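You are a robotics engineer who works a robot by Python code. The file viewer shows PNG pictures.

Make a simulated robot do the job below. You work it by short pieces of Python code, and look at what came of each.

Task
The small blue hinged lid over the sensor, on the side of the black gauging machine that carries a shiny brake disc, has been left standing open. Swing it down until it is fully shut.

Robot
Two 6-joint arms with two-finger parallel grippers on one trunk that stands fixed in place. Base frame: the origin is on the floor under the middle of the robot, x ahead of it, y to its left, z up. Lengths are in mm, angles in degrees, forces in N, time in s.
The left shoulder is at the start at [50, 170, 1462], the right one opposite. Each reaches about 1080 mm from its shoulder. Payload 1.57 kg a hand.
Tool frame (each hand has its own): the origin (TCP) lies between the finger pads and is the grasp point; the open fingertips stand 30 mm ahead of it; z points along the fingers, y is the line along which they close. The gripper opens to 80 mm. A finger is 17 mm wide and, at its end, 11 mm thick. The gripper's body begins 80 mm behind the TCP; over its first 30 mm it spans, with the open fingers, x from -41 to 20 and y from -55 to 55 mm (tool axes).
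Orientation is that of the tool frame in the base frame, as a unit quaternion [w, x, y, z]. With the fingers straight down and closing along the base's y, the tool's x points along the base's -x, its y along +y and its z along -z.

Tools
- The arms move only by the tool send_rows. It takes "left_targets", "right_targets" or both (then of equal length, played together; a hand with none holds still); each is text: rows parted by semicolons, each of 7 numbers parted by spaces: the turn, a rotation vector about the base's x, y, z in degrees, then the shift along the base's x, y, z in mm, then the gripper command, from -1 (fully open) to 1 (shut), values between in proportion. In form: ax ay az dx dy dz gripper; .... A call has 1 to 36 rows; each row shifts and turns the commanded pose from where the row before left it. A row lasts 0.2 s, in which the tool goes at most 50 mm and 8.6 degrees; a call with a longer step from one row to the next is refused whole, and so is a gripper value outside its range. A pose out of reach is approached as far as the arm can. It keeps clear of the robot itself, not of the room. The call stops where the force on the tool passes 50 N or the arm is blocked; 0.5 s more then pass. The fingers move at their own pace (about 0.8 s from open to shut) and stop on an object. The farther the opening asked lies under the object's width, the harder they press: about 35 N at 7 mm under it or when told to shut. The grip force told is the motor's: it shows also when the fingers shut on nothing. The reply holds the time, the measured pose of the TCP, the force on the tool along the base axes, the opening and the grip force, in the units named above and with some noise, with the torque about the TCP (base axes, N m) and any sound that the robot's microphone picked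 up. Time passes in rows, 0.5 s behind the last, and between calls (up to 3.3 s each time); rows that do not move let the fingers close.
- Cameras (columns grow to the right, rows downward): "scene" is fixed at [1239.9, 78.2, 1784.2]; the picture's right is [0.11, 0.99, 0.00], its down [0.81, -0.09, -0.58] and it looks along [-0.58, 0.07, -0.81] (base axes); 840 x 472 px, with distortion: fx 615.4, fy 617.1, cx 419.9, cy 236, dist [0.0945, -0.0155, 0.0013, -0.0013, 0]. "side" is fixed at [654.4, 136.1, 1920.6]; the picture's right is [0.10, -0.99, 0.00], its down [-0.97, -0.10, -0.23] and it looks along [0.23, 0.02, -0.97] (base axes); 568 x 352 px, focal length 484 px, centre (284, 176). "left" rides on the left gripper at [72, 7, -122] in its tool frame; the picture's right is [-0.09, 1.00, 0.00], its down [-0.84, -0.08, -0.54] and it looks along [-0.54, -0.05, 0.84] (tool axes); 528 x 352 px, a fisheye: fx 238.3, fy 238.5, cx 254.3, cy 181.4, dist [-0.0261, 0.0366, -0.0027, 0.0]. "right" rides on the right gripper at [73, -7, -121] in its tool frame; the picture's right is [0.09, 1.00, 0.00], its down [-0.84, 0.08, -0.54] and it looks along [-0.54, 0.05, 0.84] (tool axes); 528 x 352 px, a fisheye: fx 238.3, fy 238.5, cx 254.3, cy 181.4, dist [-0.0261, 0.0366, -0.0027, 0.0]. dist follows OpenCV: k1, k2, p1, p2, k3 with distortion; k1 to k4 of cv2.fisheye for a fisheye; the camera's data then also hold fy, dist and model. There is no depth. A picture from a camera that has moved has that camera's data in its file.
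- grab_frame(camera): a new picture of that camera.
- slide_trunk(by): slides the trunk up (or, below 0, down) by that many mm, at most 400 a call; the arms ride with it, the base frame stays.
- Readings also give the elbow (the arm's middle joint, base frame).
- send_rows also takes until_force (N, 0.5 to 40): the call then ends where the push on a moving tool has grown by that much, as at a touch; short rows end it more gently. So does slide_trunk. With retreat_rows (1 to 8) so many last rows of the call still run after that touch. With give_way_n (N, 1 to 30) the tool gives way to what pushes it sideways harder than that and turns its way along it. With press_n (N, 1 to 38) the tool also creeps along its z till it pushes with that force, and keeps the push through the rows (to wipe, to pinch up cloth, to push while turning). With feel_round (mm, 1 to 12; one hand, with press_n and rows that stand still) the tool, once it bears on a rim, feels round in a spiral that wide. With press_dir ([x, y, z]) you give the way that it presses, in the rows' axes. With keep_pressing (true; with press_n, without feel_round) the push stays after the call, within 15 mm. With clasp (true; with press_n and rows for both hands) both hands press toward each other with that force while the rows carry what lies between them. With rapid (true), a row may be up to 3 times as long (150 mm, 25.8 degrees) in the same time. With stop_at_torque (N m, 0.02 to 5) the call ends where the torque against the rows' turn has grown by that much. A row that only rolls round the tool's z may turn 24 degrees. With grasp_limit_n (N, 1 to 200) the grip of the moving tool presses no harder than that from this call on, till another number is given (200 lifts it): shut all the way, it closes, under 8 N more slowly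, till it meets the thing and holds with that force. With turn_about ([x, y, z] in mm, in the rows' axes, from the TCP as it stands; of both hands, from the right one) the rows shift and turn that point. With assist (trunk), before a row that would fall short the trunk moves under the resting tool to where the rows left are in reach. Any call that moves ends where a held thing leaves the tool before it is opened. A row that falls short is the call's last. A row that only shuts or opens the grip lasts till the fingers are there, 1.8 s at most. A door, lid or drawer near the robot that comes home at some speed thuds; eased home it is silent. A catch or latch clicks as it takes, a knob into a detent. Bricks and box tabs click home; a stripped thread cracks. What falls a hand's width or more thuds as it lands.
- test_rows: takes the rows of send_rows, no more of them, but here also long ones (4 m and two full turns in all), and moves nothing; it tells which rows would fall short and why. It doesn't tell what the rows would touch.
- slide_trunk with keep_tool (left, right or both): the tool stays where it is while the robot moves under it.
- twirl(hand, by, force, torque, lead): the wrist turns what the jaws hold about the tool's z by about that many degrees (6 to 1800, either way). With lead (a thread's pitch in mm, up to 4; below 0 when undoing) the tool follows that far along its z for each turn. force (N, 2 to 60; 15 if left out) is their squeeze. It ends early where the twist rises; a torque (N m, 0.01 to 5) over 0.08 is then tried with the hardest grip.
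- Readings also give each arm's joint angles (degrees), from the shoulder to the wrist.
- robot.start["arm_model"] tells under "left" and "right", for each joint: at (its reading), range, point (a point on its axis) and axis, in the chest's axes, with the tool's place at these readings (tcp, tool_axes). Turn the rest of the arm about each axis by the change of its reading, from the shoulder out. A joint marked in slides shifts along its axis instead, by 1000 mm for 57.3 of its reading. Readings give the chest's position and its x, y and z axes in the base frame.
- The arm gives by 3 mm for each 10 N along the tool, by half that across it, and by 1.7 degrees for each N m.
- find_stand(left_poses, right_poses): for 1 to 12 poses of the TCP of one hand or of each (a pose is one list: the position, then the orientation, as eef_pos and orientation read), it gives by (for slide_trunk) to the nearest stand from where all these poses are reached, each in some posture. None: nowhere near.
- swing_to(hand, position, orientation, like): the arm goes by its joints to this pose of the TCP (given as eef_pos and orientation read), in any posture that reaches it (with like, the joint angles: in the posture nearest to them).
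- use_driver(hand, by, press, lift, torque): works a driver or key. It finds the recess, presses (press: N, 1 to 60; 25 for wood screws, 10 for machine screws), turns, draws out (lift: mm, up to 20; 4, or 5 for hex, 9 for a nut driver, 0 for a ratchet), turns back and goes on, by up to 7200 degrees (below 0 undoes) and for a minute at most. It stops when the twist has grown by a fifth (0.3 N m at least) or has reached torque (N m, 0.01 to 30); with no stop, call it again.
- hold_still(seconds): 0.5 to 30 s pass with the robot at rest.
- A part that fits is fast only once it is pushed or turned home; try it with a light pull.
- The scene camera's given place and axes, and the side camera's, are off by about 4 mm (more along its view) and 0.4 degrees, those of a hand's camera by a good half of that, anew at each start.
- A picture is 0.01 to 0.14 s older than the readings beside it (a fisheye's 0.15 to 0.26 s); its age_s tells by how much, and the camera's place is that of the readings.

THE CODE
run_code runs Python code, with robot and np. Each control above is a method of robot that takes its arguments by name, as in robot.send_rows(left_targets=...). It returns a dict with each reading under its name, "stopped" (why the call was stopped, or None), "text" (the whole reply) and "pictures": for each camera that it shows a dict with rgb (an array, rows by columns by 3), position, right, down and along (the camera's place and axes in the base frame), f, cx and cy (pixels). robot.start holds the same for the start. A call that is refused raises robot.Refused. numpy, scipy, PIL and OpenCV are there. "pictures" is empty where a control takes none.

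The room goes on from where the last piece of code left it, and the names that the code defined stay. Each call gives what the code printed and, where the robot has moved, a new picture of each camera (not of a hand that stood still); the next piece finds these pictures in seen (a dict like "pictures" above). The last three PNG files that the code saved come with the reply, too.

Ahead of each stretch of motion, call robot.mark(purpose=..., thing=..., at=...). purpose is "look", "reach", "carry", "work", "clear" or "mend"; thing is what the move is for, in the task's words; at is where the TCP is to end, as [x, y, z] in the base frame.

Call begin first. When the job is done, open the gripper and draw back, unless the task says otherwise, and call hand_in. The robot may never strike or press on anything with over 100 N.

Request:
begin()

```text
The code runs in /workdir/runs/start0.
t: 0.0
left_eef_pos: [706.0, 399.1, 1240.4]
left_orientation: [0.0, 0.0, 1.0, 0.001]
left_ft_force: [0.8, 0.6, -0.4]
left_moment: [0.0, 0.03, 0.0]
left_opening: 80.0
left_grip_force: 0.0
left_joint angles: [19.3, 0.0, 7.2, 9.5, 0.0, -90.0, -19.3]
left_elbow: [608.5, 365.7, 1459.5]
right_eef_pos: [646.3, -112.9, 1239.9]
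right_orientation: [-0.001, 0.0, 1.0, 0.0]
right_ft_force: [0.4, 0.3, -0.1]
right_moment: [-0.03, 0.0, 0.02]
right_opening: 80.0
right_grip_force: 0.2
right_joint angles: [-5.4, 0.0, 5.6, 5.7, 0.0, -90.0, 5.4]
right_elbow: [543.9, -124.4, 1464.4]
trunk travel left (down, up): [-967.0, 3.0]
chest position: [1.8, 1.1, 1462.2]
chest axes: [[1.0, 0.0, -0.0014], [0.0, 1.0, -0.0004], [0.0014, 0.0004, 1.0]]
at 0 s; pictures: scene, right, left, side
```

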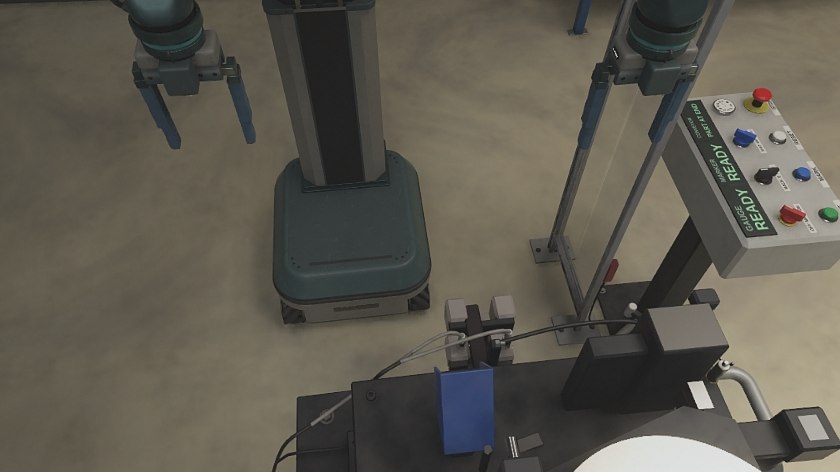

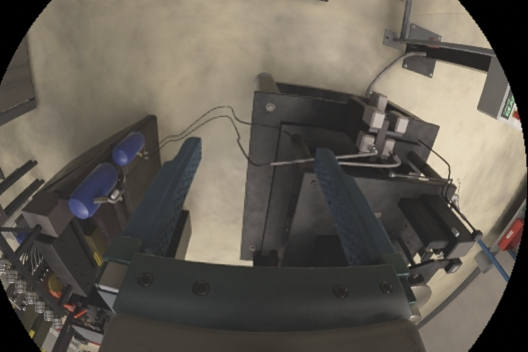

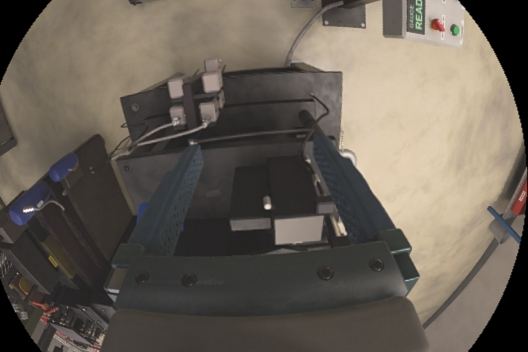

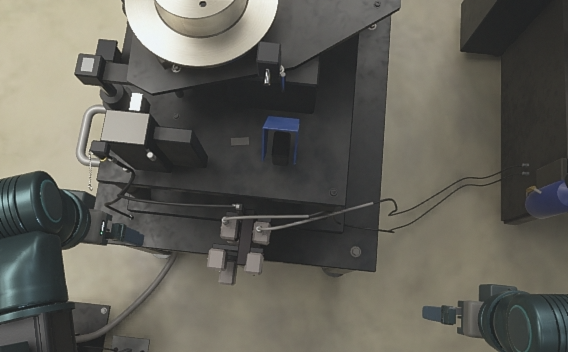

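```python
from PIL import Image
import cv2
P=robot.start['pictures']
print(robot.start.keys())
for k,v in P.items():
    print(k,{a:(b if a!='rgb' else b.shape) for a,b in v.items()})
def crop(p,box,s,name):
    im=Image.fromarray(p['rgb']).crop(box); im=im.resize((im.width*s,im.height*s),Image.BICUBIC); im.save(name)
crop(P['scene'],(400,330,560,472),6,'a.png')
crop(P['side'],(230,90,330,190),10,'b.png')
print(robot.start['arm_model'])
```

```text
dict_keys(['stopped', 'text', 't', 'left_eef_pos', 'left_orientation', 'left_ft_force', 'left_moment', 'left_opening', 'left_grip_force', 'left_joint angles', 'left_elbow', 'right_eef_pos', 'right_orientation', 'right_ft_force', 'right_moment', 'right_opening', 'right_grip_force', 'right_joint angles', 'right_elbow', 'trunk travel left (down, up)', 'chest position', 'chest axes', 'pictures', 'arm_model'])
scene {'position': array([1239.9,   78.2, 1784.2]), 'right': array([0.1128, 0.9936, 0.    ]), 'down': array([ 0.8059, -0.0915, -0.585 ]), 'along': array([-0.5813,  0.066 , -0.811 ]), 'f': 615.4, 'cx': 419.9, 'cy': 236.0, 'fy': 617.1, 'dist': array([ 0.0945, -0.0155,  0.0013, -0.0013,  0.    ]), 'model': 'radial', 'age_s': 0.087, 'rgb': (472, 840, 3)}
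right {'position': array([ 575.5, -119.7, 1361.6]), 'right': array([-9.240e-02,  9.958e-01,  2.000e-04]), 'down': array([0.8372, 0.0777, 0.5414]), 'along': array([ 0.539 ,  0.0502, -0.8408]), 'f': 238.3, 'cx': 254.3, 'cy': 181.4, 'fy': 238.5, 'dist': array([-0.0261,  0.0366, -0.0027,  0.    ]), 'model': 'fisheye', 'age_s': 0.169, 'rgb': (352, 528, 3)}
left {'position': array([ 632.5,  405.6, 1361.5]), 'right': array([ 9.180e-02,  9.957e-01, -2.000e-04]), 'down': array([ 0.8364, -0.077 ,  0.5426]), 'along': array([ 0.5404, -0.0501, -0.84  ]), 'f': 238.3, 'cx': 254.3, 'cy': 181.4, 'fy': 238.5, 'dist': array([-0.0261,  0.0366, -0.0027,  0.    ]), 'model': 'fisheye', 'age_s': 0.201, 'rgb': (352, 528, 3)}
side {'position': array([ 654.4,  136.1, 1920.6]), 'right': array([ 0.1038, -0.9946,  0.    ]), 'down': array([-0.9674, -0.1009, -0.2322]), 'along': array([ 0.231 ,  0.0241, -0.9727]), 'f': 483.6, 'cx': 284.0, 'cy': 176.0, 'age_s': 0.099, 'rgb': (352, 568, 3)}
{'left': {'at': [19.3, 0.01, 7.19, 9.52, 0.02, -89.96, -19.31], 'range': [[-107.0, 107.0], [0.0, 0.0], [0.0, 14.0], [0.0, 14.0], [-164.0, 164.0], [-115.0, 115.0], [-172.0, 172.0]], 'point': [[48.1, 169.4, -109.1], [47.9, 169.4, 0.9], [430.7, 303.4, 1.5], [606.4, 364.9, 1.8], [606.4, 364.9, 1.8], [700.8, 398.0, 1.9], [700.9, 398.0, -63.1]], 'axis': [[-0.0014, -0.0004, 1.0], [0.0, 0.0, 0.0], [0.9438, 0.3305, 0.0015], [0.9438, 0.3305, 0.0015], [-0.9438, -0.3305, -0.0015], [0.3305, -0.9438, 0.0003], [-0.0023, -0.0004, 1.0]], 'slides': [False, False, True, True, False, False, False], 'tcp': [701.3, 398.1, -218.1], 'tool_axes': [[-1.0, 0.0002, -0.0023], [0.0002, 1.0, 0.0004], [0.0023, 0.0004, -1.0]]}, 'right': {'at': [-5.44, 0.01, 5.59, 5.72, -0.01, -89.98, 5.44], 'range': [[-107.0, 107.0], [0.0, 0.0], [0.0, 14.0], [0.0, 14.0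], [-164.0, 164.0], [-115.0, 115.0], [-172.0, 172.0]], 'point': [[48.1, -170.6, -109.3], [47.9, -170.6, 0.7], [423.7, -134.8, 1.3], [543.0, -123.5, 1.5], [543.0, -123.5, 1.5], [642.6, -114.0, 1.6], [642.7, -113.9, -63.4]], 'axis': [[0.0014, 0.0004, -1.0], [0.0, 0.0, 0.0], [0.9955, 0.0949, 0.0015], [0.9955, 0.0949, 0.0015], [0.9955, 0.0949, 0.0015], [0.0949, -0.9955, -0.0002], [0.0018, 0.0004, -1.0]], 'slides': [False, False, True, True, False, False, False], 'tcp': [643.0, -113.9, -218.4], 'tool_axes': [[-1.0, 0.0, -0.0018], [0.0, 1.0, 0.0004], [0.0018, 0.0004, -1.0]]}}
at 0 s; pictures: a.png, b.png
```

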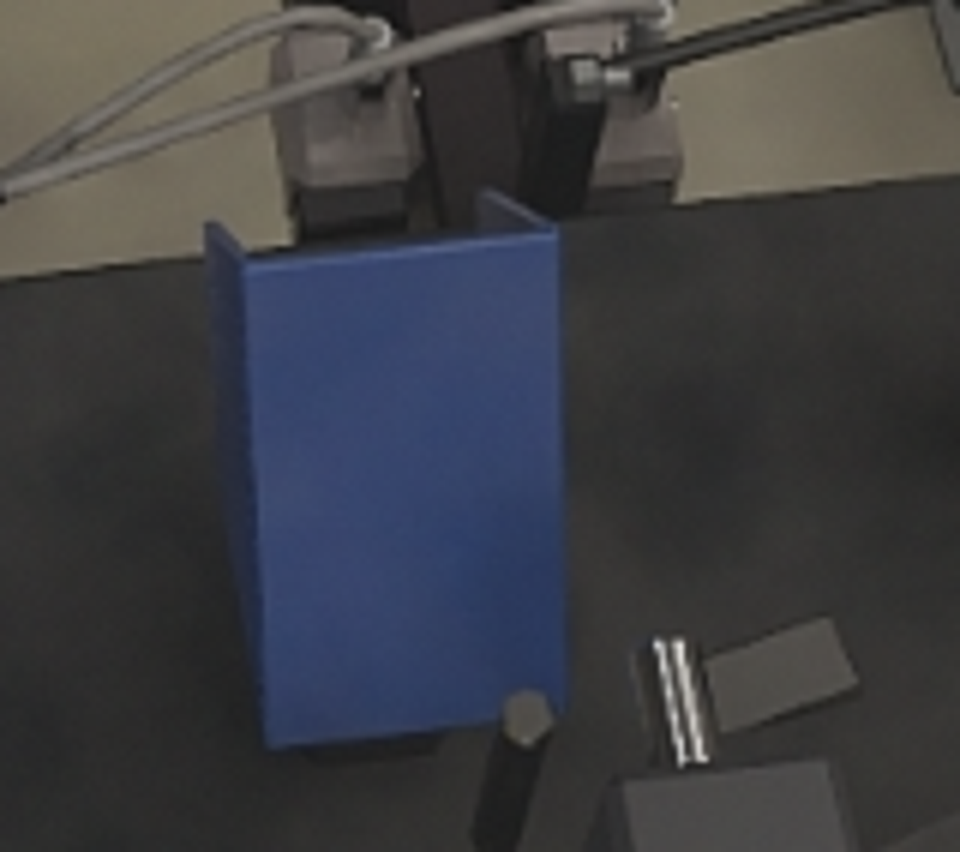

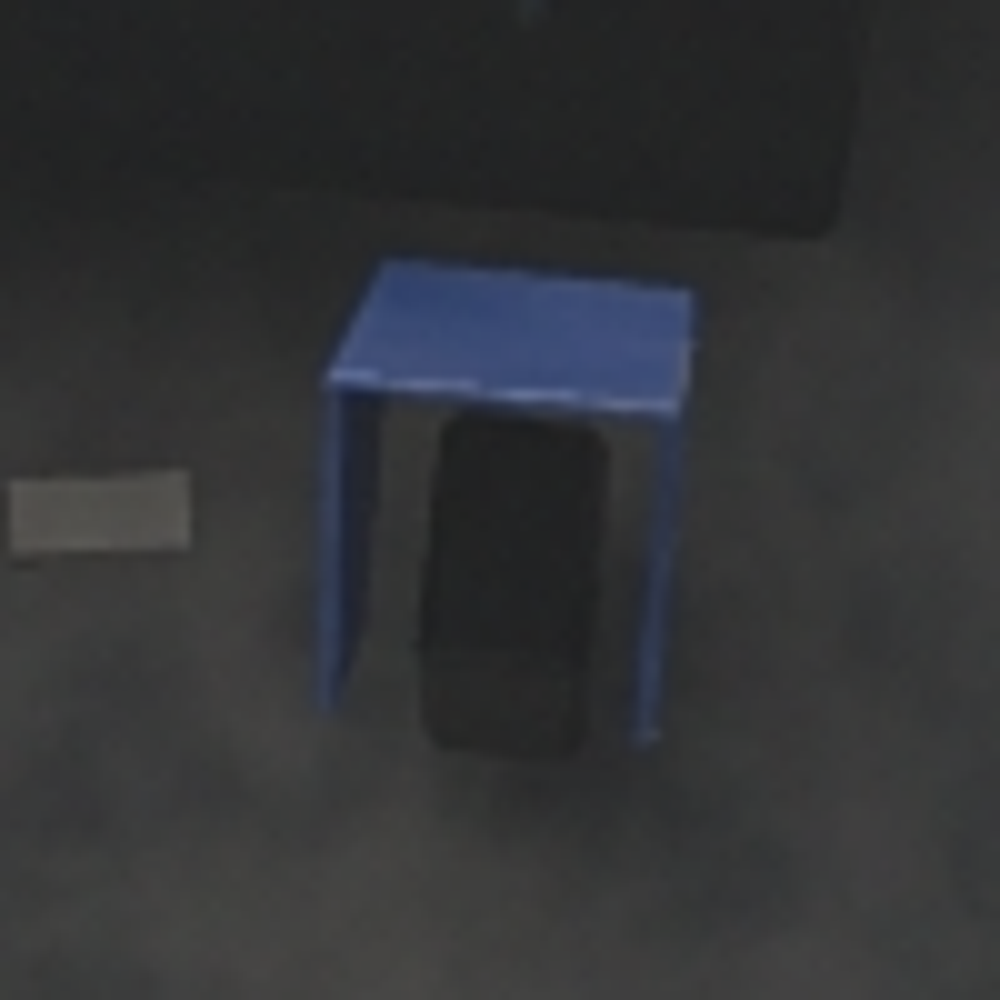

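```python
def ray(p,u,v):
    K=np.array([[p['f'],0,p['cx']],[0,p.get('fy',p['f']),p['cy']],[0,0,1.]])
    pt=np.array([[[u,v]]],float)
    if p.get('model')=='fisheye': x,y=cv2.fisheye.undistortPoints(pt,K,np.array(p['dist'],float))[0,0]
    elif 'dist' in p: x,y=cv2.undistortPoints(pt,K,np.array(p['dist'],float))[0,0]
    else: x,y=(u-p['cx'])/p['f'],(v-p['cy'])/p['f']
    d=x*np.array(p['right'])+y*np.array(p['down'])+np.array(p['along'])
    return np.array(p['position'],float),d/np.linalg.norm(d)
def proj(p,X):
    X=np.atleast_2d(np.array(X,float))-p['position']
    c=np.stack([X@p['right'],X@p['down'],X@p['along']],1)
    K=np.array([[p['f'],0,p['cx']],[0,p.get('fy',p['f']),p['cy']],[0,0,1.]])
    if p.get('model')=='fisheye': return cv2.fisheye.projectPoints(c[None],np.zeros(3),np.zeros(3),K,np.array(p['dist'],float))[0][0]
    return cv2.projectPoints(c,np.zeros(3),np.zeros(3),K,np.array(p.get('dist',np.zeros(5)),float))[0][:,0]
def tri(*rs):
    A=np.zeros((3,3));b=np.zeros(3)
    for o,d in rs:
        M=np.eye(3)-np.outer(d,d);A+=M;b+=M@o
    X=np.linalg.solve(A,b)
    return X,[round(float(np.linalg.norm(np.cross(X-o,d))),1) for o,d in rs]
sc=lambda u,v:ray(P['scene'],400+(u+.5)/6-.5,330+(v+.5)/6-.5)
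sd=lambda u,v:ray(P['side'],230+(u+.5)/10-.5,90+(v+.5)/10-.5)
for n,a,b in [('top -y',(245,265),(680,408)),('top +y',(556,230),(330,378)),('bot -y',(268,748),(694,293)),('bot +y',(568,712),(385,262)),('fl -y',(210,222),(645,745)),('fl +y',(484,190),(325,712)),('label',(705,660),(192,545)),('label',(832,618),(12,552)),('label',(858,683),(12,480)),('label',(725,733),(190,470))]:
    X,e=tri(sc(*a),sd(*b));print(n,X.round(1),e)
def crop(p,box,s,name,g=1):
    a=(255*(p['rgb']/255.)**g).astype(np.uint8)
    im=Image.fromarray(a).crop(box); im=im.resize((im.width*s,im.height*s),Image.BICUBIC); im.save(name)
crop(P['scene'],(280,270,840,472),3,'a.png',.6)
crop(P['side'],(60,0,420,300),4,'b.png',.6)
crop(P['left'],(90,40,400,280),4,'c.png',.6)
```

```text
top -y [ 941.7  139.2 1080. ] [2.0, 2.0]
top +y [ 940.9  203.2 1079.3] [2.3, 2.3]
bot -y [1003.8  139.   972.2] [2.4, 2.4]
bot +y [1003.6  203.8  972.8] [2.1, 2.1]
fl -y [ 898.1  139.4 1002.9] [2.3, 2.3]
fl +y [ 897.8  202.2 1004. ] [2.6, 2.6]
label [967.4 249.8 878.6] [1.4, 1.4]
label [961.  286.3 878.3] [2.3, 2.3]
label [977.2 288.4 880.2] [2.1, 2.1]
label [984.7 251.7 878.8] [0.6, 0.6]
at 0 s; pictures: a.png, b.png, c.png
```

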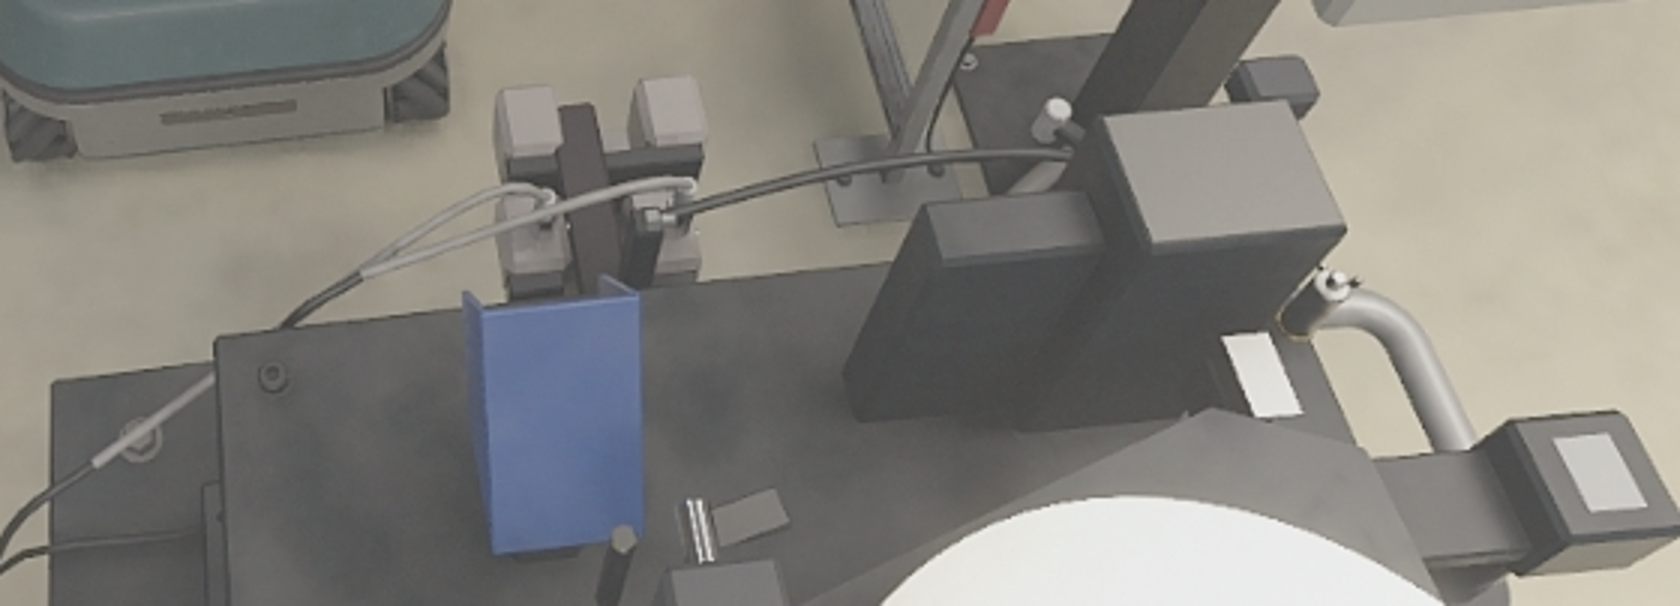

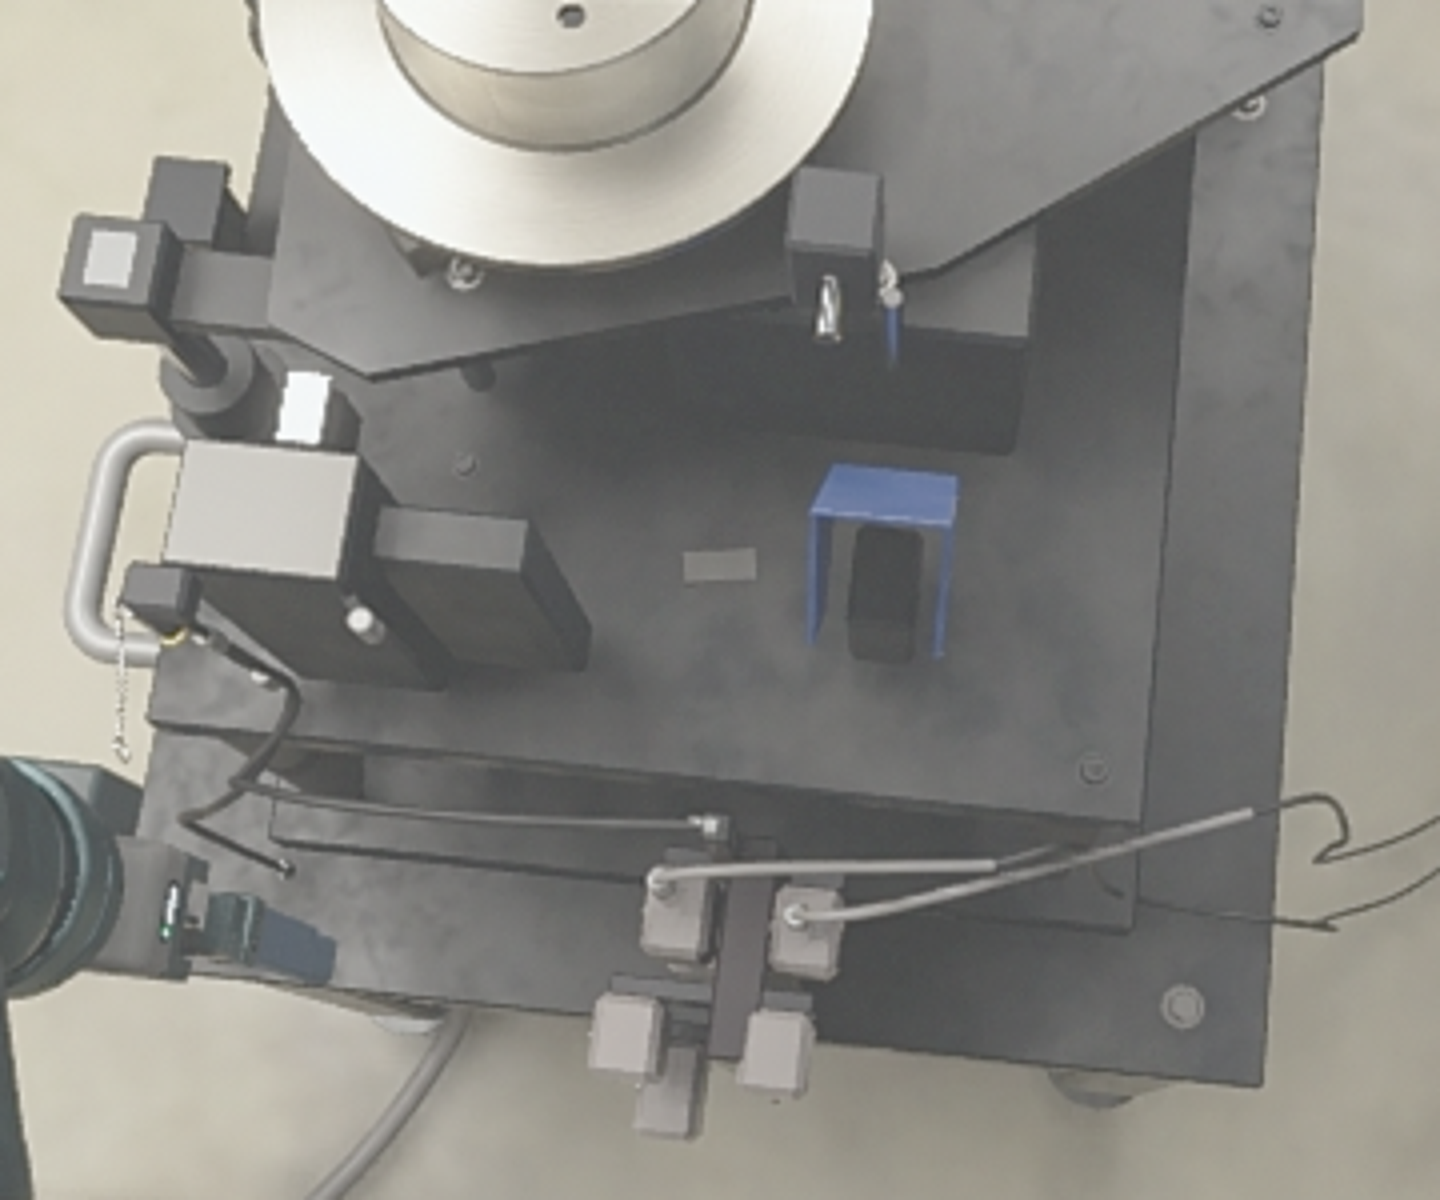

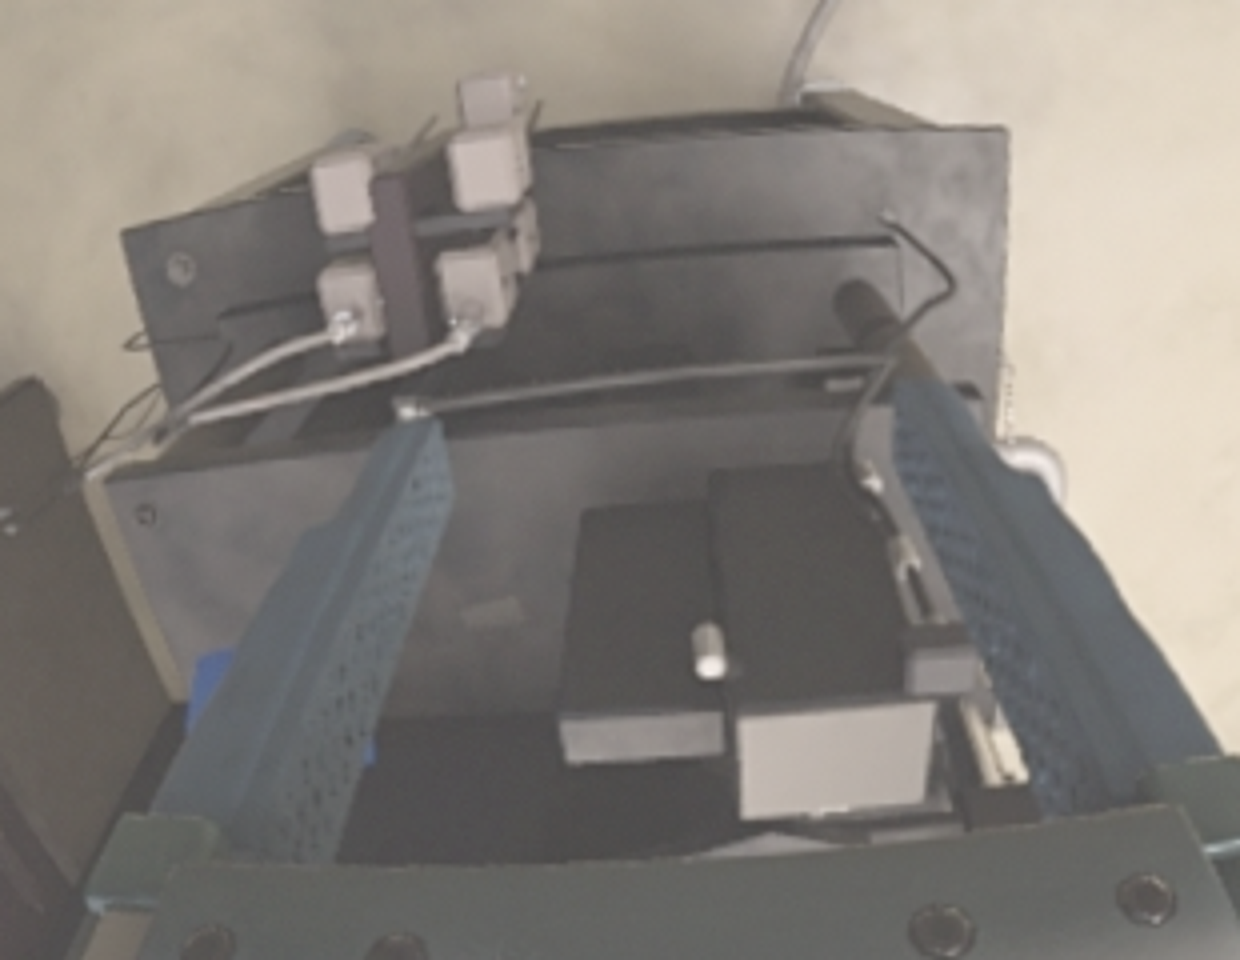

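```python
sc2=lambda u,v:ray(P['scene'],280+(u+.5)/3-.5,270+(v+.5)/3-.5)
sd2=lambda u,v:ray(P['side'],60+(u+.5)/4-.5,(v+.5)/4-.5)
for n,a,b in [('tall blk',(1103,118),(337,577)),('tall blk',(1150,243),(358,456)),('low blk',(925,206),(524,567)),('gauge',(672,572),(873,250)),('gauge',(775,560),(790,243)),('rod',(695,500),(828,338)),('post',(623,540),(892,297)),('valve',(530,115),(778,1055)),('fit',(652,217),(710,825)),('bolt',(272,375),(1093,768))]:
    X,e=tri(sc2(*a),sd2(*b));print(n,X.round(1),e)
def onz(r,z): o,d=r; return o+d*(z-o[2])/d[2]
print(onz(ray(P['scene'],552,250),0),onz(ray(P['scene'],580,325),0))
print(proj(P['left'],[[941,139,1080],[941,203,1080],[1004,139,972],[1004,203,972],[898,139,1003],[898,203,1003]])*4-np.array([360,160]))
print(robot.test_rows(left_targets="0 -12 0 250 -228 0 1; 0 0 0 0 0 -130 1; 0 0 0 -55 0 -100 1")['text'])
print(robot.test_rows(left_targets="0 0 0 0 0 -20 1; 0 0 0 0 0 -20 1; 0 0 0 0 0 -20 1;0 0 0 0 0 -20 1;0 0 0 0 0 -20 1;0 0 0 0 0 -20 1")['text'])
print(robot.test_rows(left_targets="0 -12 0 250 -228 0 1; 0 0 0 0 0 -130 1; 0 0 0 -55 0 -100 1",right_targets="0 0 0 0 0 0 -1; 0 0 0 0 0 -130 -1; 0 0 0 0 0 -100 -1")['text'])
```

```text
tall blk [ 885.3  412.5 1085.4] [1.9, 1.9]
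tall blk [ 943.   412.1 1086. ] [2.3, 2.3]
low blk [ 906.1  335.3 1060.5] [1.7, 1.7]
gauge [1057.2  188.7 1112. ] [0.7, 0.7]
gauge [1056.9  226.2 1111.4] [1.2, 1.2]
rod [1024.9  206.9 1083.3] [0.5, 0.5]
post [1041.   176.9 1098.9] [2.1, 2.1]
valve [708.5 207.  812.2] [2.6, 2.6]
fit [821.3 251.5 895.8] [3.2, 3.2]
bolt [877.6  47.5 879. ] [3.9, 3.9]
[ 7.30549870e+01  6.76690878e+02 -2.27373675e-13] [ 3.68526606e+02  6.95463193e+02 -2.27373675e-13]
[[177.52698586 820.37394147]
 [289.13376023 822.48753562]
 [279.06500106 761.81700609]
 [374.20142531 759.9721529 ]
 [198.74829837 657.11693481]
 [304.88988066 651.40699086]]
left hand would fall short: row 1, 2, 3 (row 1: the arm can't take that pose from this posture; short by 134.0 mm and 4.0 degrees; no clear posture reaches the last pose from here; with assist the robot looks for a place from which the rows are in reach)
left hand would fall short: row 1, 2, 3, 4, 5, 6 (row 1: the arm can't take that pose from this posture; short by 20.0 mm and 0.0 degrees; no clear posture reaches the last pose from here; with assist the robot looks for a place from which the rows are in reach)
left hand would fall short: row 1, 2, 3 (row 1: the arm can't take that pose from this posture; short by 134.0 mm and 4.0 degrees; no clear posture reaches the last pose from here; with assist the robot looks for a place from which the rows are in reach)
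right hand would fall short: row 2, 3 (row 2: the arm can't take that pose from this posture; short by 130.0 mm and 0.0 degrees; no clear posture reaches the last pose from here; with assist the robot looks for a place from which the rows are in reach)
at 0 s; pictures: scene, side
```

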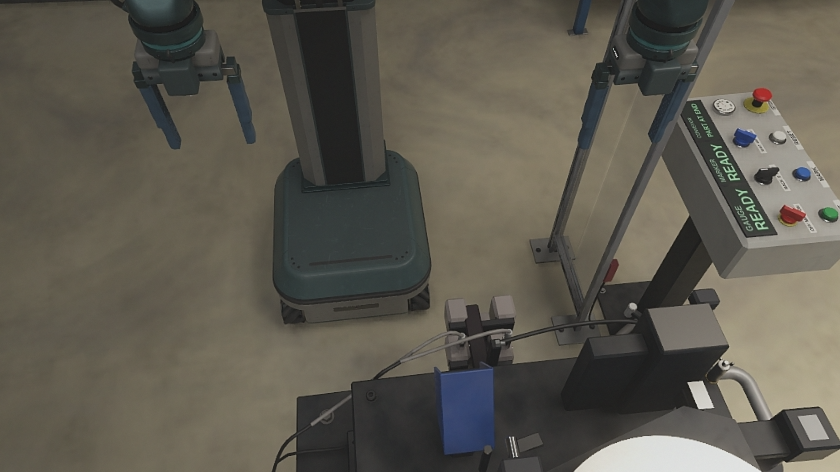

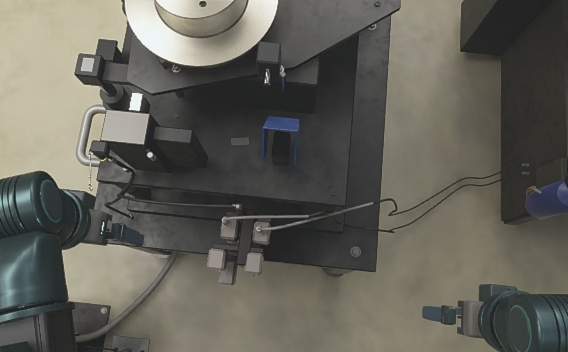

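```python
from scipy.spatial.transform import Rotation as R
def q(th):
    r=R.from_euler('y',180-th,degrees=True).as_quat(); return [float(r[3]),float(r[0]),float(r[1]),float(r[2])]
for dx in (50,100,150,200,230,250):
    print(dx,robot.test_rows(left_targets=";".join([f"0 0 0 {dx/10} -22.8 0 1"]*10))['text'])
for th in (15,30,45):
  for wx in (800,850,900,930):
    rows=[];N=12;prev=np.array([706,399.1,1240.4])
    for i in range(1,N+1):
        s=i/N;t=np.radians(th*s)
        p=np.array([706+(wx-706)*s+220*np.sin(t),399.1-228*s,1460.4-220*np.cos(t)])
        d=p-prev;prev=p
        rows.append(f"0 {-th/N} 0 {d[0]:.2f} {d[1]:.2f} {d[2]:.2f} 1")
    print(th,wx,p.round(),robot.test_rows(left_targets=";".join(rows))['text'])
for pos,th in (([960,171,1100],15),([905,171,1002],15),([905,171,1002],0),([960,171,1100],25)):
    print(pos,th,robot.find_stand(left_poses=[pos+q(th)])['text'])
```

```text
50 every row is in reach
100 every row is in reach
150 every row is in reach
200 every row is in reach
230 left hand would fall short: row 10 (row 10: joint 2, 3 at its end (1 is at the shoulder); short by 13.0 mm and 0.0 degrees; no clear posture reaches the last pose from here; with assist the robot looks for a place from which the rows are in reach)
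250 left hand would fall short: row 9, 10 (row 9: joint 2, 3 at its end (1 is at the shoulder); short by 7.0 mm and 0.0 degrees; no clear posture reaches the last pose from here; with assist the robot looks for a place from which the rows are in reach)
15 800 [ 857.  171. 1248.] every row is in reach
15 850 [ 907.  171. 1248.] every row is in reach
15 900 [ 957.  171. 1248.] every row is in reach
15 930 [ 987.  171. 1248.] left hand would fall short: row 12 (row 12: joint 2, 3 at its end (1 is at the shoulder); short by 7.0 mm and 0.0 degrees; no clear posture reaches the last pose from here; with assist the robot looks for a place from which the rows are in reach)
30 800 [ 910.  171. 1270.] every row is in reach
30 850 [ 960.  171. 1270.] every row is in reach
30 900 [1010.  171. 1270.] every row is in reach
30 930 [1040.  171. 1270.] left hand would fall short: row 12 (row 12: joint 2, 3 at its end (1 is at the shoulder); short by 8.0 mm and 0.0 degrees; no clear posture reaches the last pose from here; with assist the robot looks for a place from which the rows are in reach)
45 800 [ 956.  171. 1305.] every row is in reach
45 850 [1006.  171. 1305.] every row is in reach
45 900 [1056.  171. 1305.] every row is in reach
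45 930 [1086.  171. 1305.] left hand would fall short: row 12 (row 12: joint 2, 3 at its end (1 is at the shoulder); short by 10.0 mm and 1.0 degrees; no clear posture reaches the last pose from here; with assist the robot looks for a place from which the rows are in reach)
[960, 171, 1100] 15 by: None
[905, 171, 1002] 15 by: None
[905, 171, 1002] 0 by: None
[960, 171, 1100] 25 by: None
at 0 s; pictures: scene, side
```

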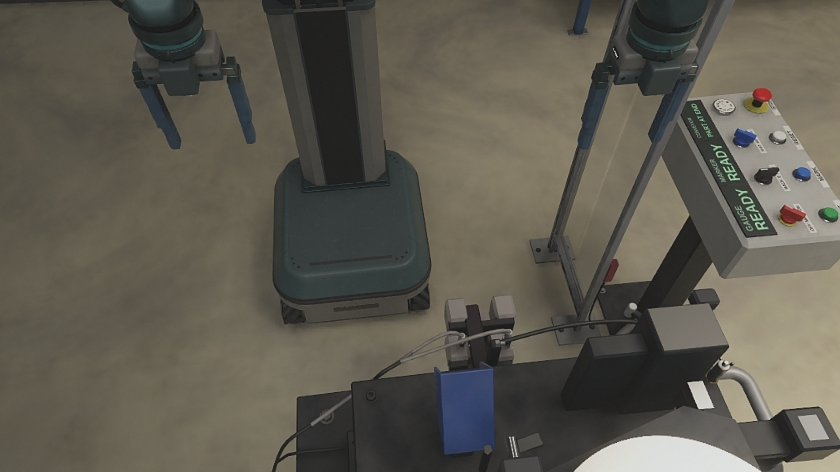

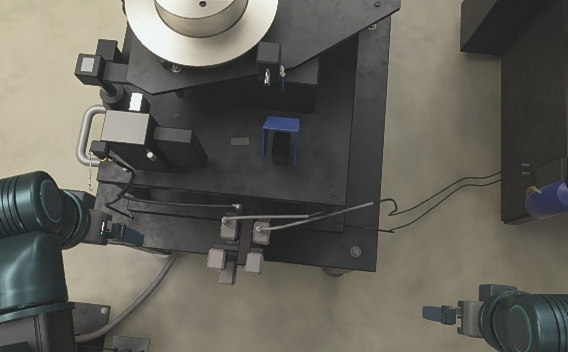

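```python
from scipy.optimize import brentq
H=np.array([1003.7,972.5]);WZ=1204.;RC=105.;Y=171.3
def pose_for_tip(tx,tz,wz):
    t=brentq(lambda t:250*np.cos(t)+8.5*np.sin(t)-(wz-tz),0.04,1.7)
    wx=tx-250*np.sin(t)+8.5*np.cos(t)
    return wx,np.degrees(t)
def tcp_of(wx,wy,wz,th):
    t=np.radians(th);return np.array([wx+220*np.sin(t),wy,wz-220*np.cos(t)])
def rows_of(path,g=1):
    out=[]
    for a,b in zip(path[:-1],path[1:]):
        d=tcp_of(*b)-tcp_of(*a)
        out.append(f"0 {-(b[3]-a[3]):.3f} 0 {d[0]:.3f} {d[1]:.3f} {d[2]:.3f} {g}")
    return ";".join(out)
ph=np.radians(78)
wx0,th0=pose_for_tip(H[0]-RC*np.cos(ph),H[1]+RC*np.sin(ph),WZ);print(wx0,th0)
N=13
S=[(lambda s:3*s*s-2*s**3)(i/N) for i in range(N+1)]
path=[(706+(wx0-706)*s,399.1+(Y-399.1)*s,1460.4,th0*s) for s in S]
rows=rows_of(path)
t=robot.test_rows(left_targets=rows)['text'];print(t)
if t.startswith('every row'):
    robot.mark(purpose='reach',thing='small blue hinged lid',at=[float(v) for v in tcp_of(wx0,Y,WZ,th0).round(1)])
    r=robot.send_rows(left_targets=rows);print(r['text'])
    crop(r['pictures']['left'],(150,0,350,160),6,'a.png',.7)
```

```text
767.4299424091776 60.957839083752624
every row is in reach
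t: 3.2
left_eef_pos: [958.4, 170.8, 1353.1]
left_orientation: [0.507, 0.0, 0.862, 0.0]
left_ft_force: [0.1, -0.1, 0.2]
left_moment: [0.03, 0.02, -0.04]
left_opening: 0.1
left_grip_force: 27.4
left_joint angles: [0.1, 0.0, 7.9, 10.1, 0.2, -29.0, -0.2]
left_elbow: [663.8, 170.7, 1461.1]
right_eef_pos: [645.1, -112.9, 1239.5]
right_orientation: [-0.001, 0.0, 1.0, 0.0]
right_ft_force: [-0.1, 0.5, -0.2]
right_moment: [0.04, 0.03, 0.04]
right_opening: 80.0
right_grip_force: 0.1
right_joint angles: [-5.4, 0.0, 5.6, 5.7, 0.0, -90.0, 5.4]
right_elbow: [543.9, -124.4, 1464.4]
left joints allow a turn about the tool's z of: [170.0, -170.0]
trunk travel left (down, up): [-967.0, 3.0]
chest position: [1.9, 0.6, 1462.2]
chest axes: [[1.0, 0.0, -0.0015], [0.0, 1.0, -0.0001], [0.0015, 0.0001, 1.0]]
Traceback (most recent call last):
  File "code5", line 26, in <module>
    crop(r['pictures']['left'],(150,0,350,160),6,'a.png',.7)
         ~~~~~~~~~~~~~^^^^^^^^
KeyError: 'left'
at 3 s; pictures: scene, left, side
```

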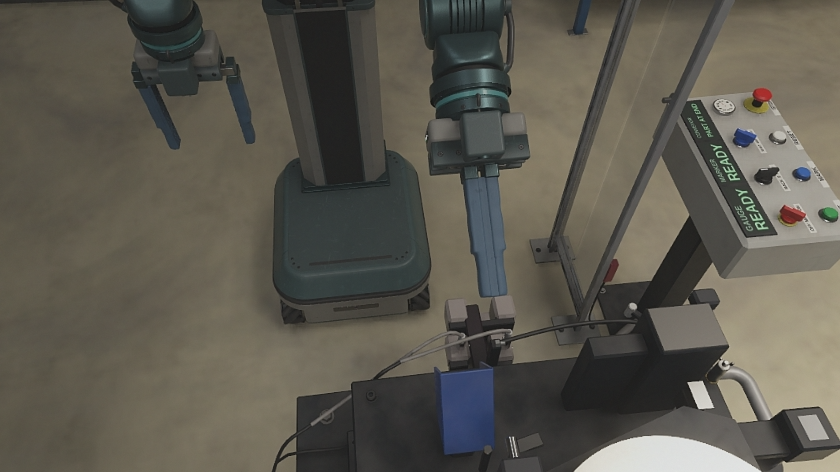

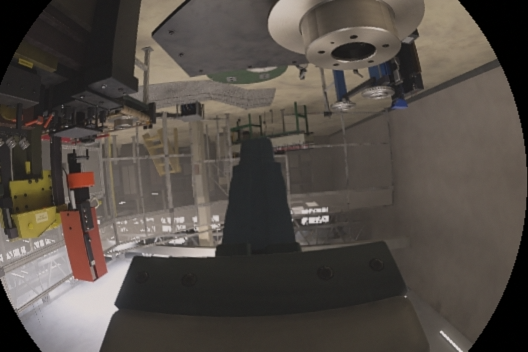

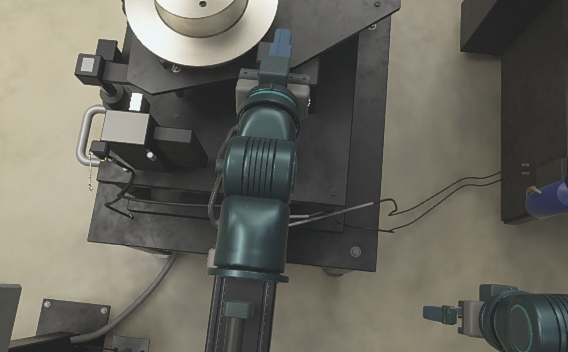

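```python
S1=dict(seen)
tips=[[988.7,170.8-11,1345.9],[988.7,170.8+11,1345.9],[980.5,170.8-11,1331.1],[980.5,170.8+11,1331.1]]
from PIL import ImageDraw
def over(p,box,s,name,pts,g=.7):
    a=(255*(p['rgb']/255.)**g).astype(np.uint8)
    im=Image.fromarray(a).crop(box); im=im.resize((im.width*s,im.height*s),Image.BICUBIC)
    d=ImageDraw.Draw(im)
    for u,v in proj(p,pts):
        x=(u-box[0]+.5)*s;y=(v-box[1]+.5)*s;d.ellipse([x-3,y-3,x+3,y+3],outline='red')
    im.save(name)
over(S1['scene'],(450,230,540,320),8,'a.png',tips)
over(S1['side'],(250,10,320,80),10,'b.png',tips)
print(tri(ray(P['side'],372,203),ray(P['scene'],312,423)))
print(tri(ray(P['side'],377,271),ray(P['scene'],297,397)))
over(P['right'],(100,40,400,280),3,'c.png',[[646+dx,-113+dy,z] for dx in(-90,40) for dy in(-60,60) for z in (950,)])
```

```text
(array([878.4952669 , -52.88412476, 792.61770204]), [3.0, 3.0])
(array([ 735.82831364, -115.89293563,  558.3424609 ]), [1.8, 1.8])
at 3 s; pictures: a.png, b.png, c.png
```

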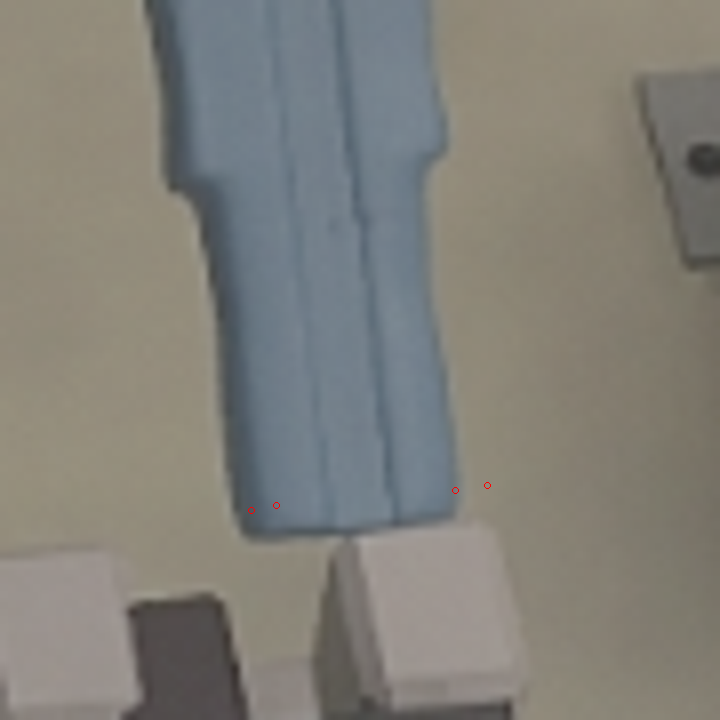

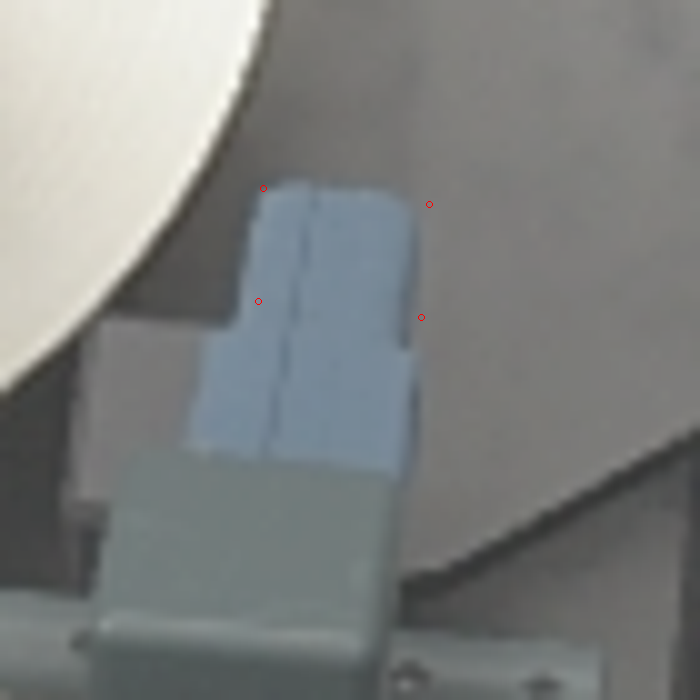

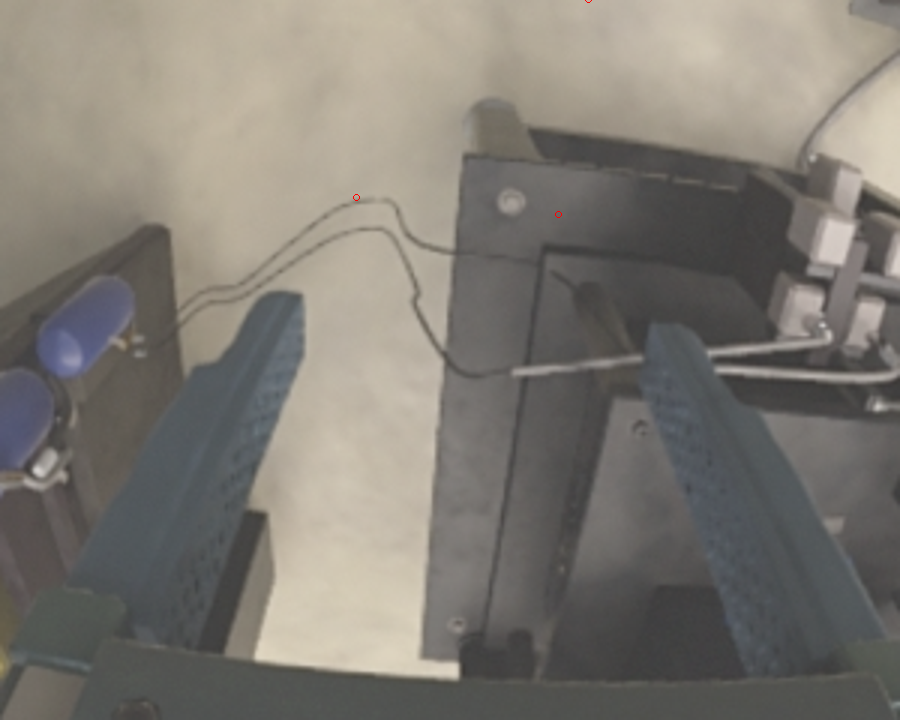

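```python
robot.mark(purpose='reach',thing='small blue hinged lid',at=[958.4,170.8,1103.1])
r=robot.slide_trunk(by=-250);print(r['text'])
g=robot.grab_frame(camera='left');L2=g['pictures']['left']
lid=[[941,139,1080],[941,203,1080],[1004,139,972],[1004,203,972],[898,139,1003],[898,203,1003]]
over(L2,(130,0,380,200),5,'a.png',lid,.6)
```

```text
t: 6.6
left_eef_pos: [958.8, 172.0, 1104.4]
left_orientation: [0.508, 0.0, 0.862, 0.0]
left_ft_force: [0.2, 0.4, 0.4]
left_moment: [0.03, -0.01, 0.0]
left_opening: 0.1
left_grip_force: 27.3
left_joint angles: [0.1, 0.0, 7.9, 10.1, 0.3, -28.9, -0.2]
left_elbow: [661.2, 172.3, 1215.7]
right_eef_pos: [647.4, -113.3, 992.6]
right_orientation: [-0.001, 0.0, 1.0, 0.0]
right_ft_force: [-0.2, 0.5, 0.4]
right_moment: [-0.04, 0.03, -0.01]
right_opening: 80.0
right_grip_force: 0.0
right_joint angles: [-5.5, 0.0, 5.6, 5.7, 0.0, -90.0, 5.5]
right_elbow: [545.5, -119.3, 1212.2]
trunk travel left (down, up): [-717.0, 253.0]
chest position: [2.1, 0.2, 1211.0]
chest axes: [[1.0, 0.0, -0.0015], [0.0, 1.0, -0.0001], [0.0015, 0.0001, 1.0]]
at 7 s; pictures: scene, right, left, side, a.png
```

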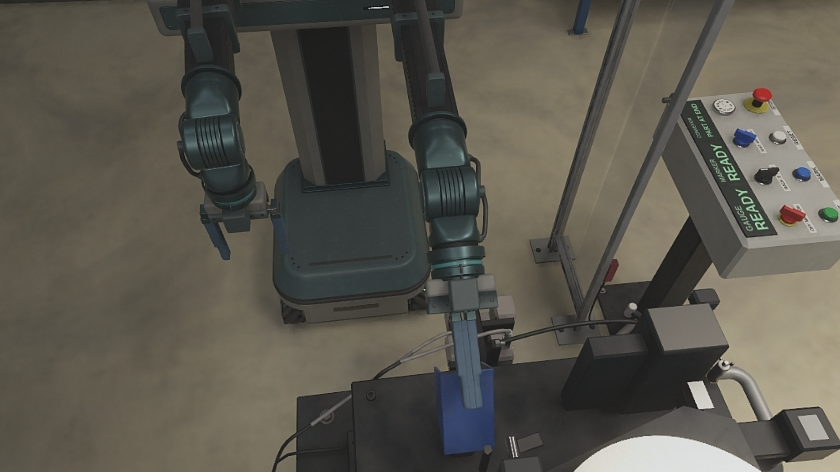

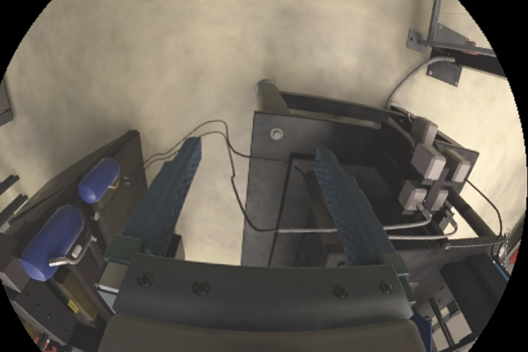

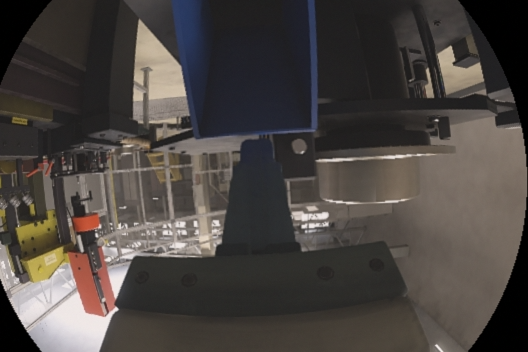

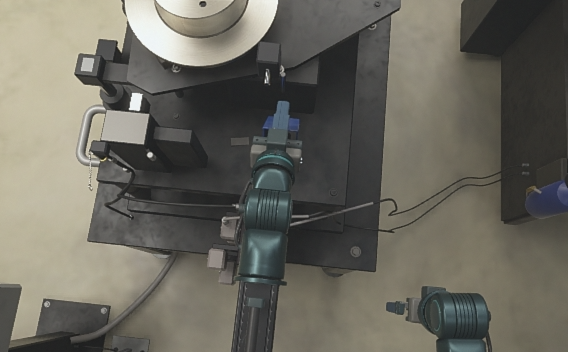

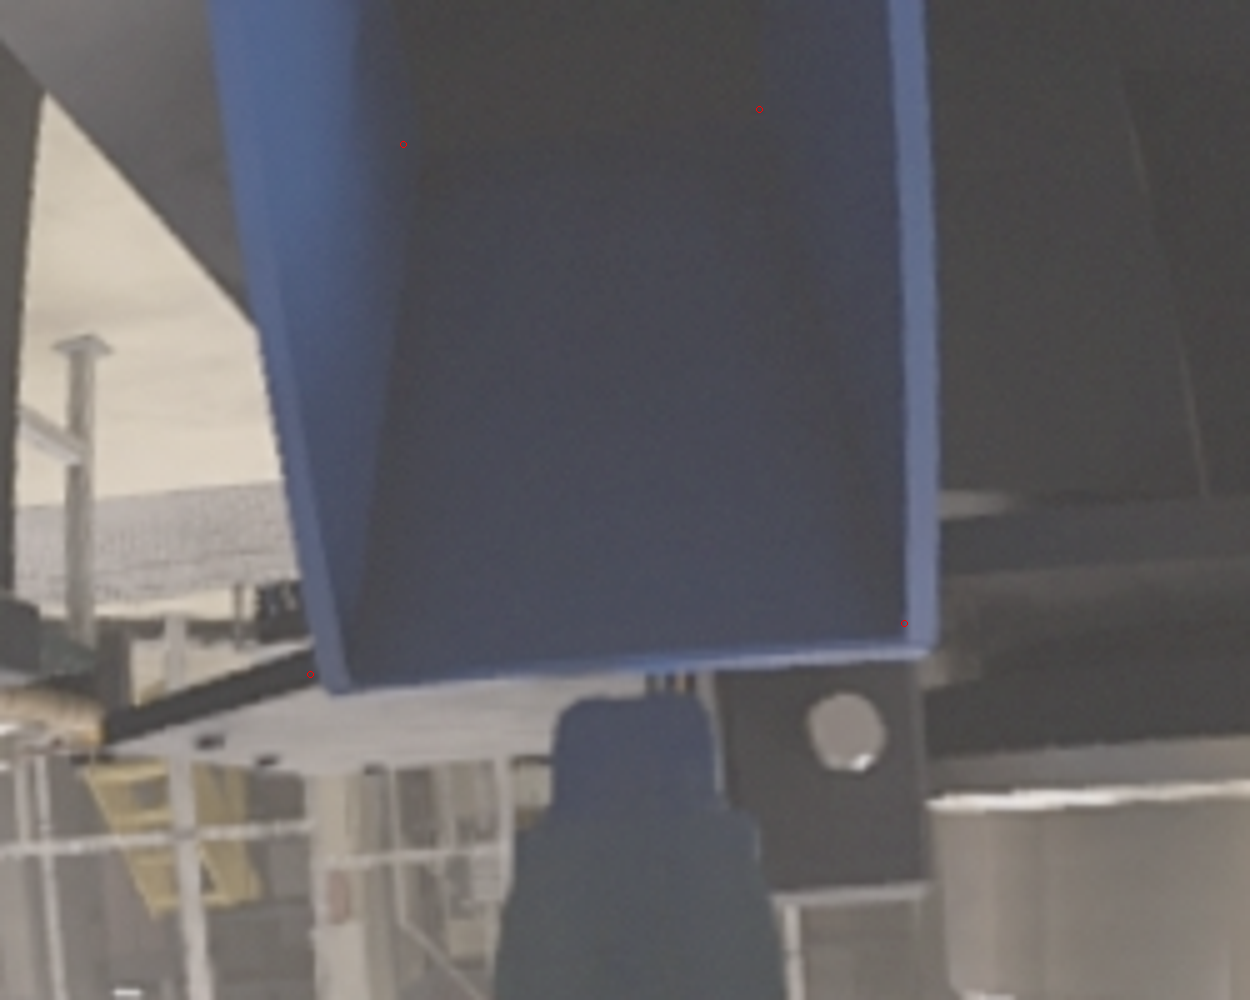

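```python
H=np.array([1002.5,975.5]);WZ=1211.0;Y=172.0
cur=(958.8-220*np.sin(np.radians(th0)),Y,WZ,th0)
def at_phi(d,rc=RC):
    ph=np.radians(d);wx,th=pose_for_tip(H[0]-rc*np.cos(ph),H[1]+rc*np.sin(ph),WZ);return (wx,Y,WZ,th)
phis=list(np.arange(73,12,-5.))+[10.5,8.5,7]+list(np.arange(6,-4.1,-.65))
path=[cur]+[at_phi(d) for d in phis]
print(len(phis),np.round(path[1],1),np.round(path[-1],1))
rows=rows_of(path)
t=robot.test_rows(left_targets=rows)['text'];print(t)
if t.startswith('every row'):
    robot.mark(purpose='work',thing='small blue hinged lid',at=[float(v) for v in tcp_of(*at_phi(0)).round(1)])
    r=robot.send_rows(left_targets=rows,until_force=10);print(r['text'])
```

```text
32 [ 761.3  172.  1211.    59.3] [ 835.8  172.  1211.    16.3]
every row is in reach
t: 13.8
left_eef_pos: [893.5, 172.3, 1009.8]
left_orientation: [0.209, 0.0, 0.978, 0.001]
left_ft_force: [1.1, 0.0, 10.8]
left_moment: [0.02, -0.1, -0.03]
left_opening: 0.1
left_grip_force: 27.3
left_joint angles: [0.1, 0.0, 9.1, 11.1, 0.0, -65.9, -0.1]
left_elbow: [699.5, 169.7, 1214.4]
right_eef_pos: [646.2, -113.1, 991.6]
right_orientation: [-0.001, 0.0, 1.0, 0.0]
right_ft_force: [0.3, 0.0, 0.3]
right_moment: [-0.01, 0.0, -0.05]
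right_opening: 80.0
right_grip_force: 0.1
right_joint angles: [-5.5, 0.0, 5.6, 5.8, 0.0, -90.1, 5.5]
right_elbow: [545.2, -121.6, 1214.5]
left joints allow a turn about the tool's z of: [170.0, -170.0]
trunk travel left (down, up): [-717.0, 253.0]
chest position: [0.5, -0.4, 1211.5]
chest axes: [[1.0, 0.0, -0.0006], [0.0, 1.0, 0.0001], [0.0006, -0.0001, 1.0]]
stopped in row 25 (left hand): the force on the tool changed by as much as was asked; the commanded pose now lies on the row's line, as far along as the tool got
at 14 s; pictures: scene, left, side
```

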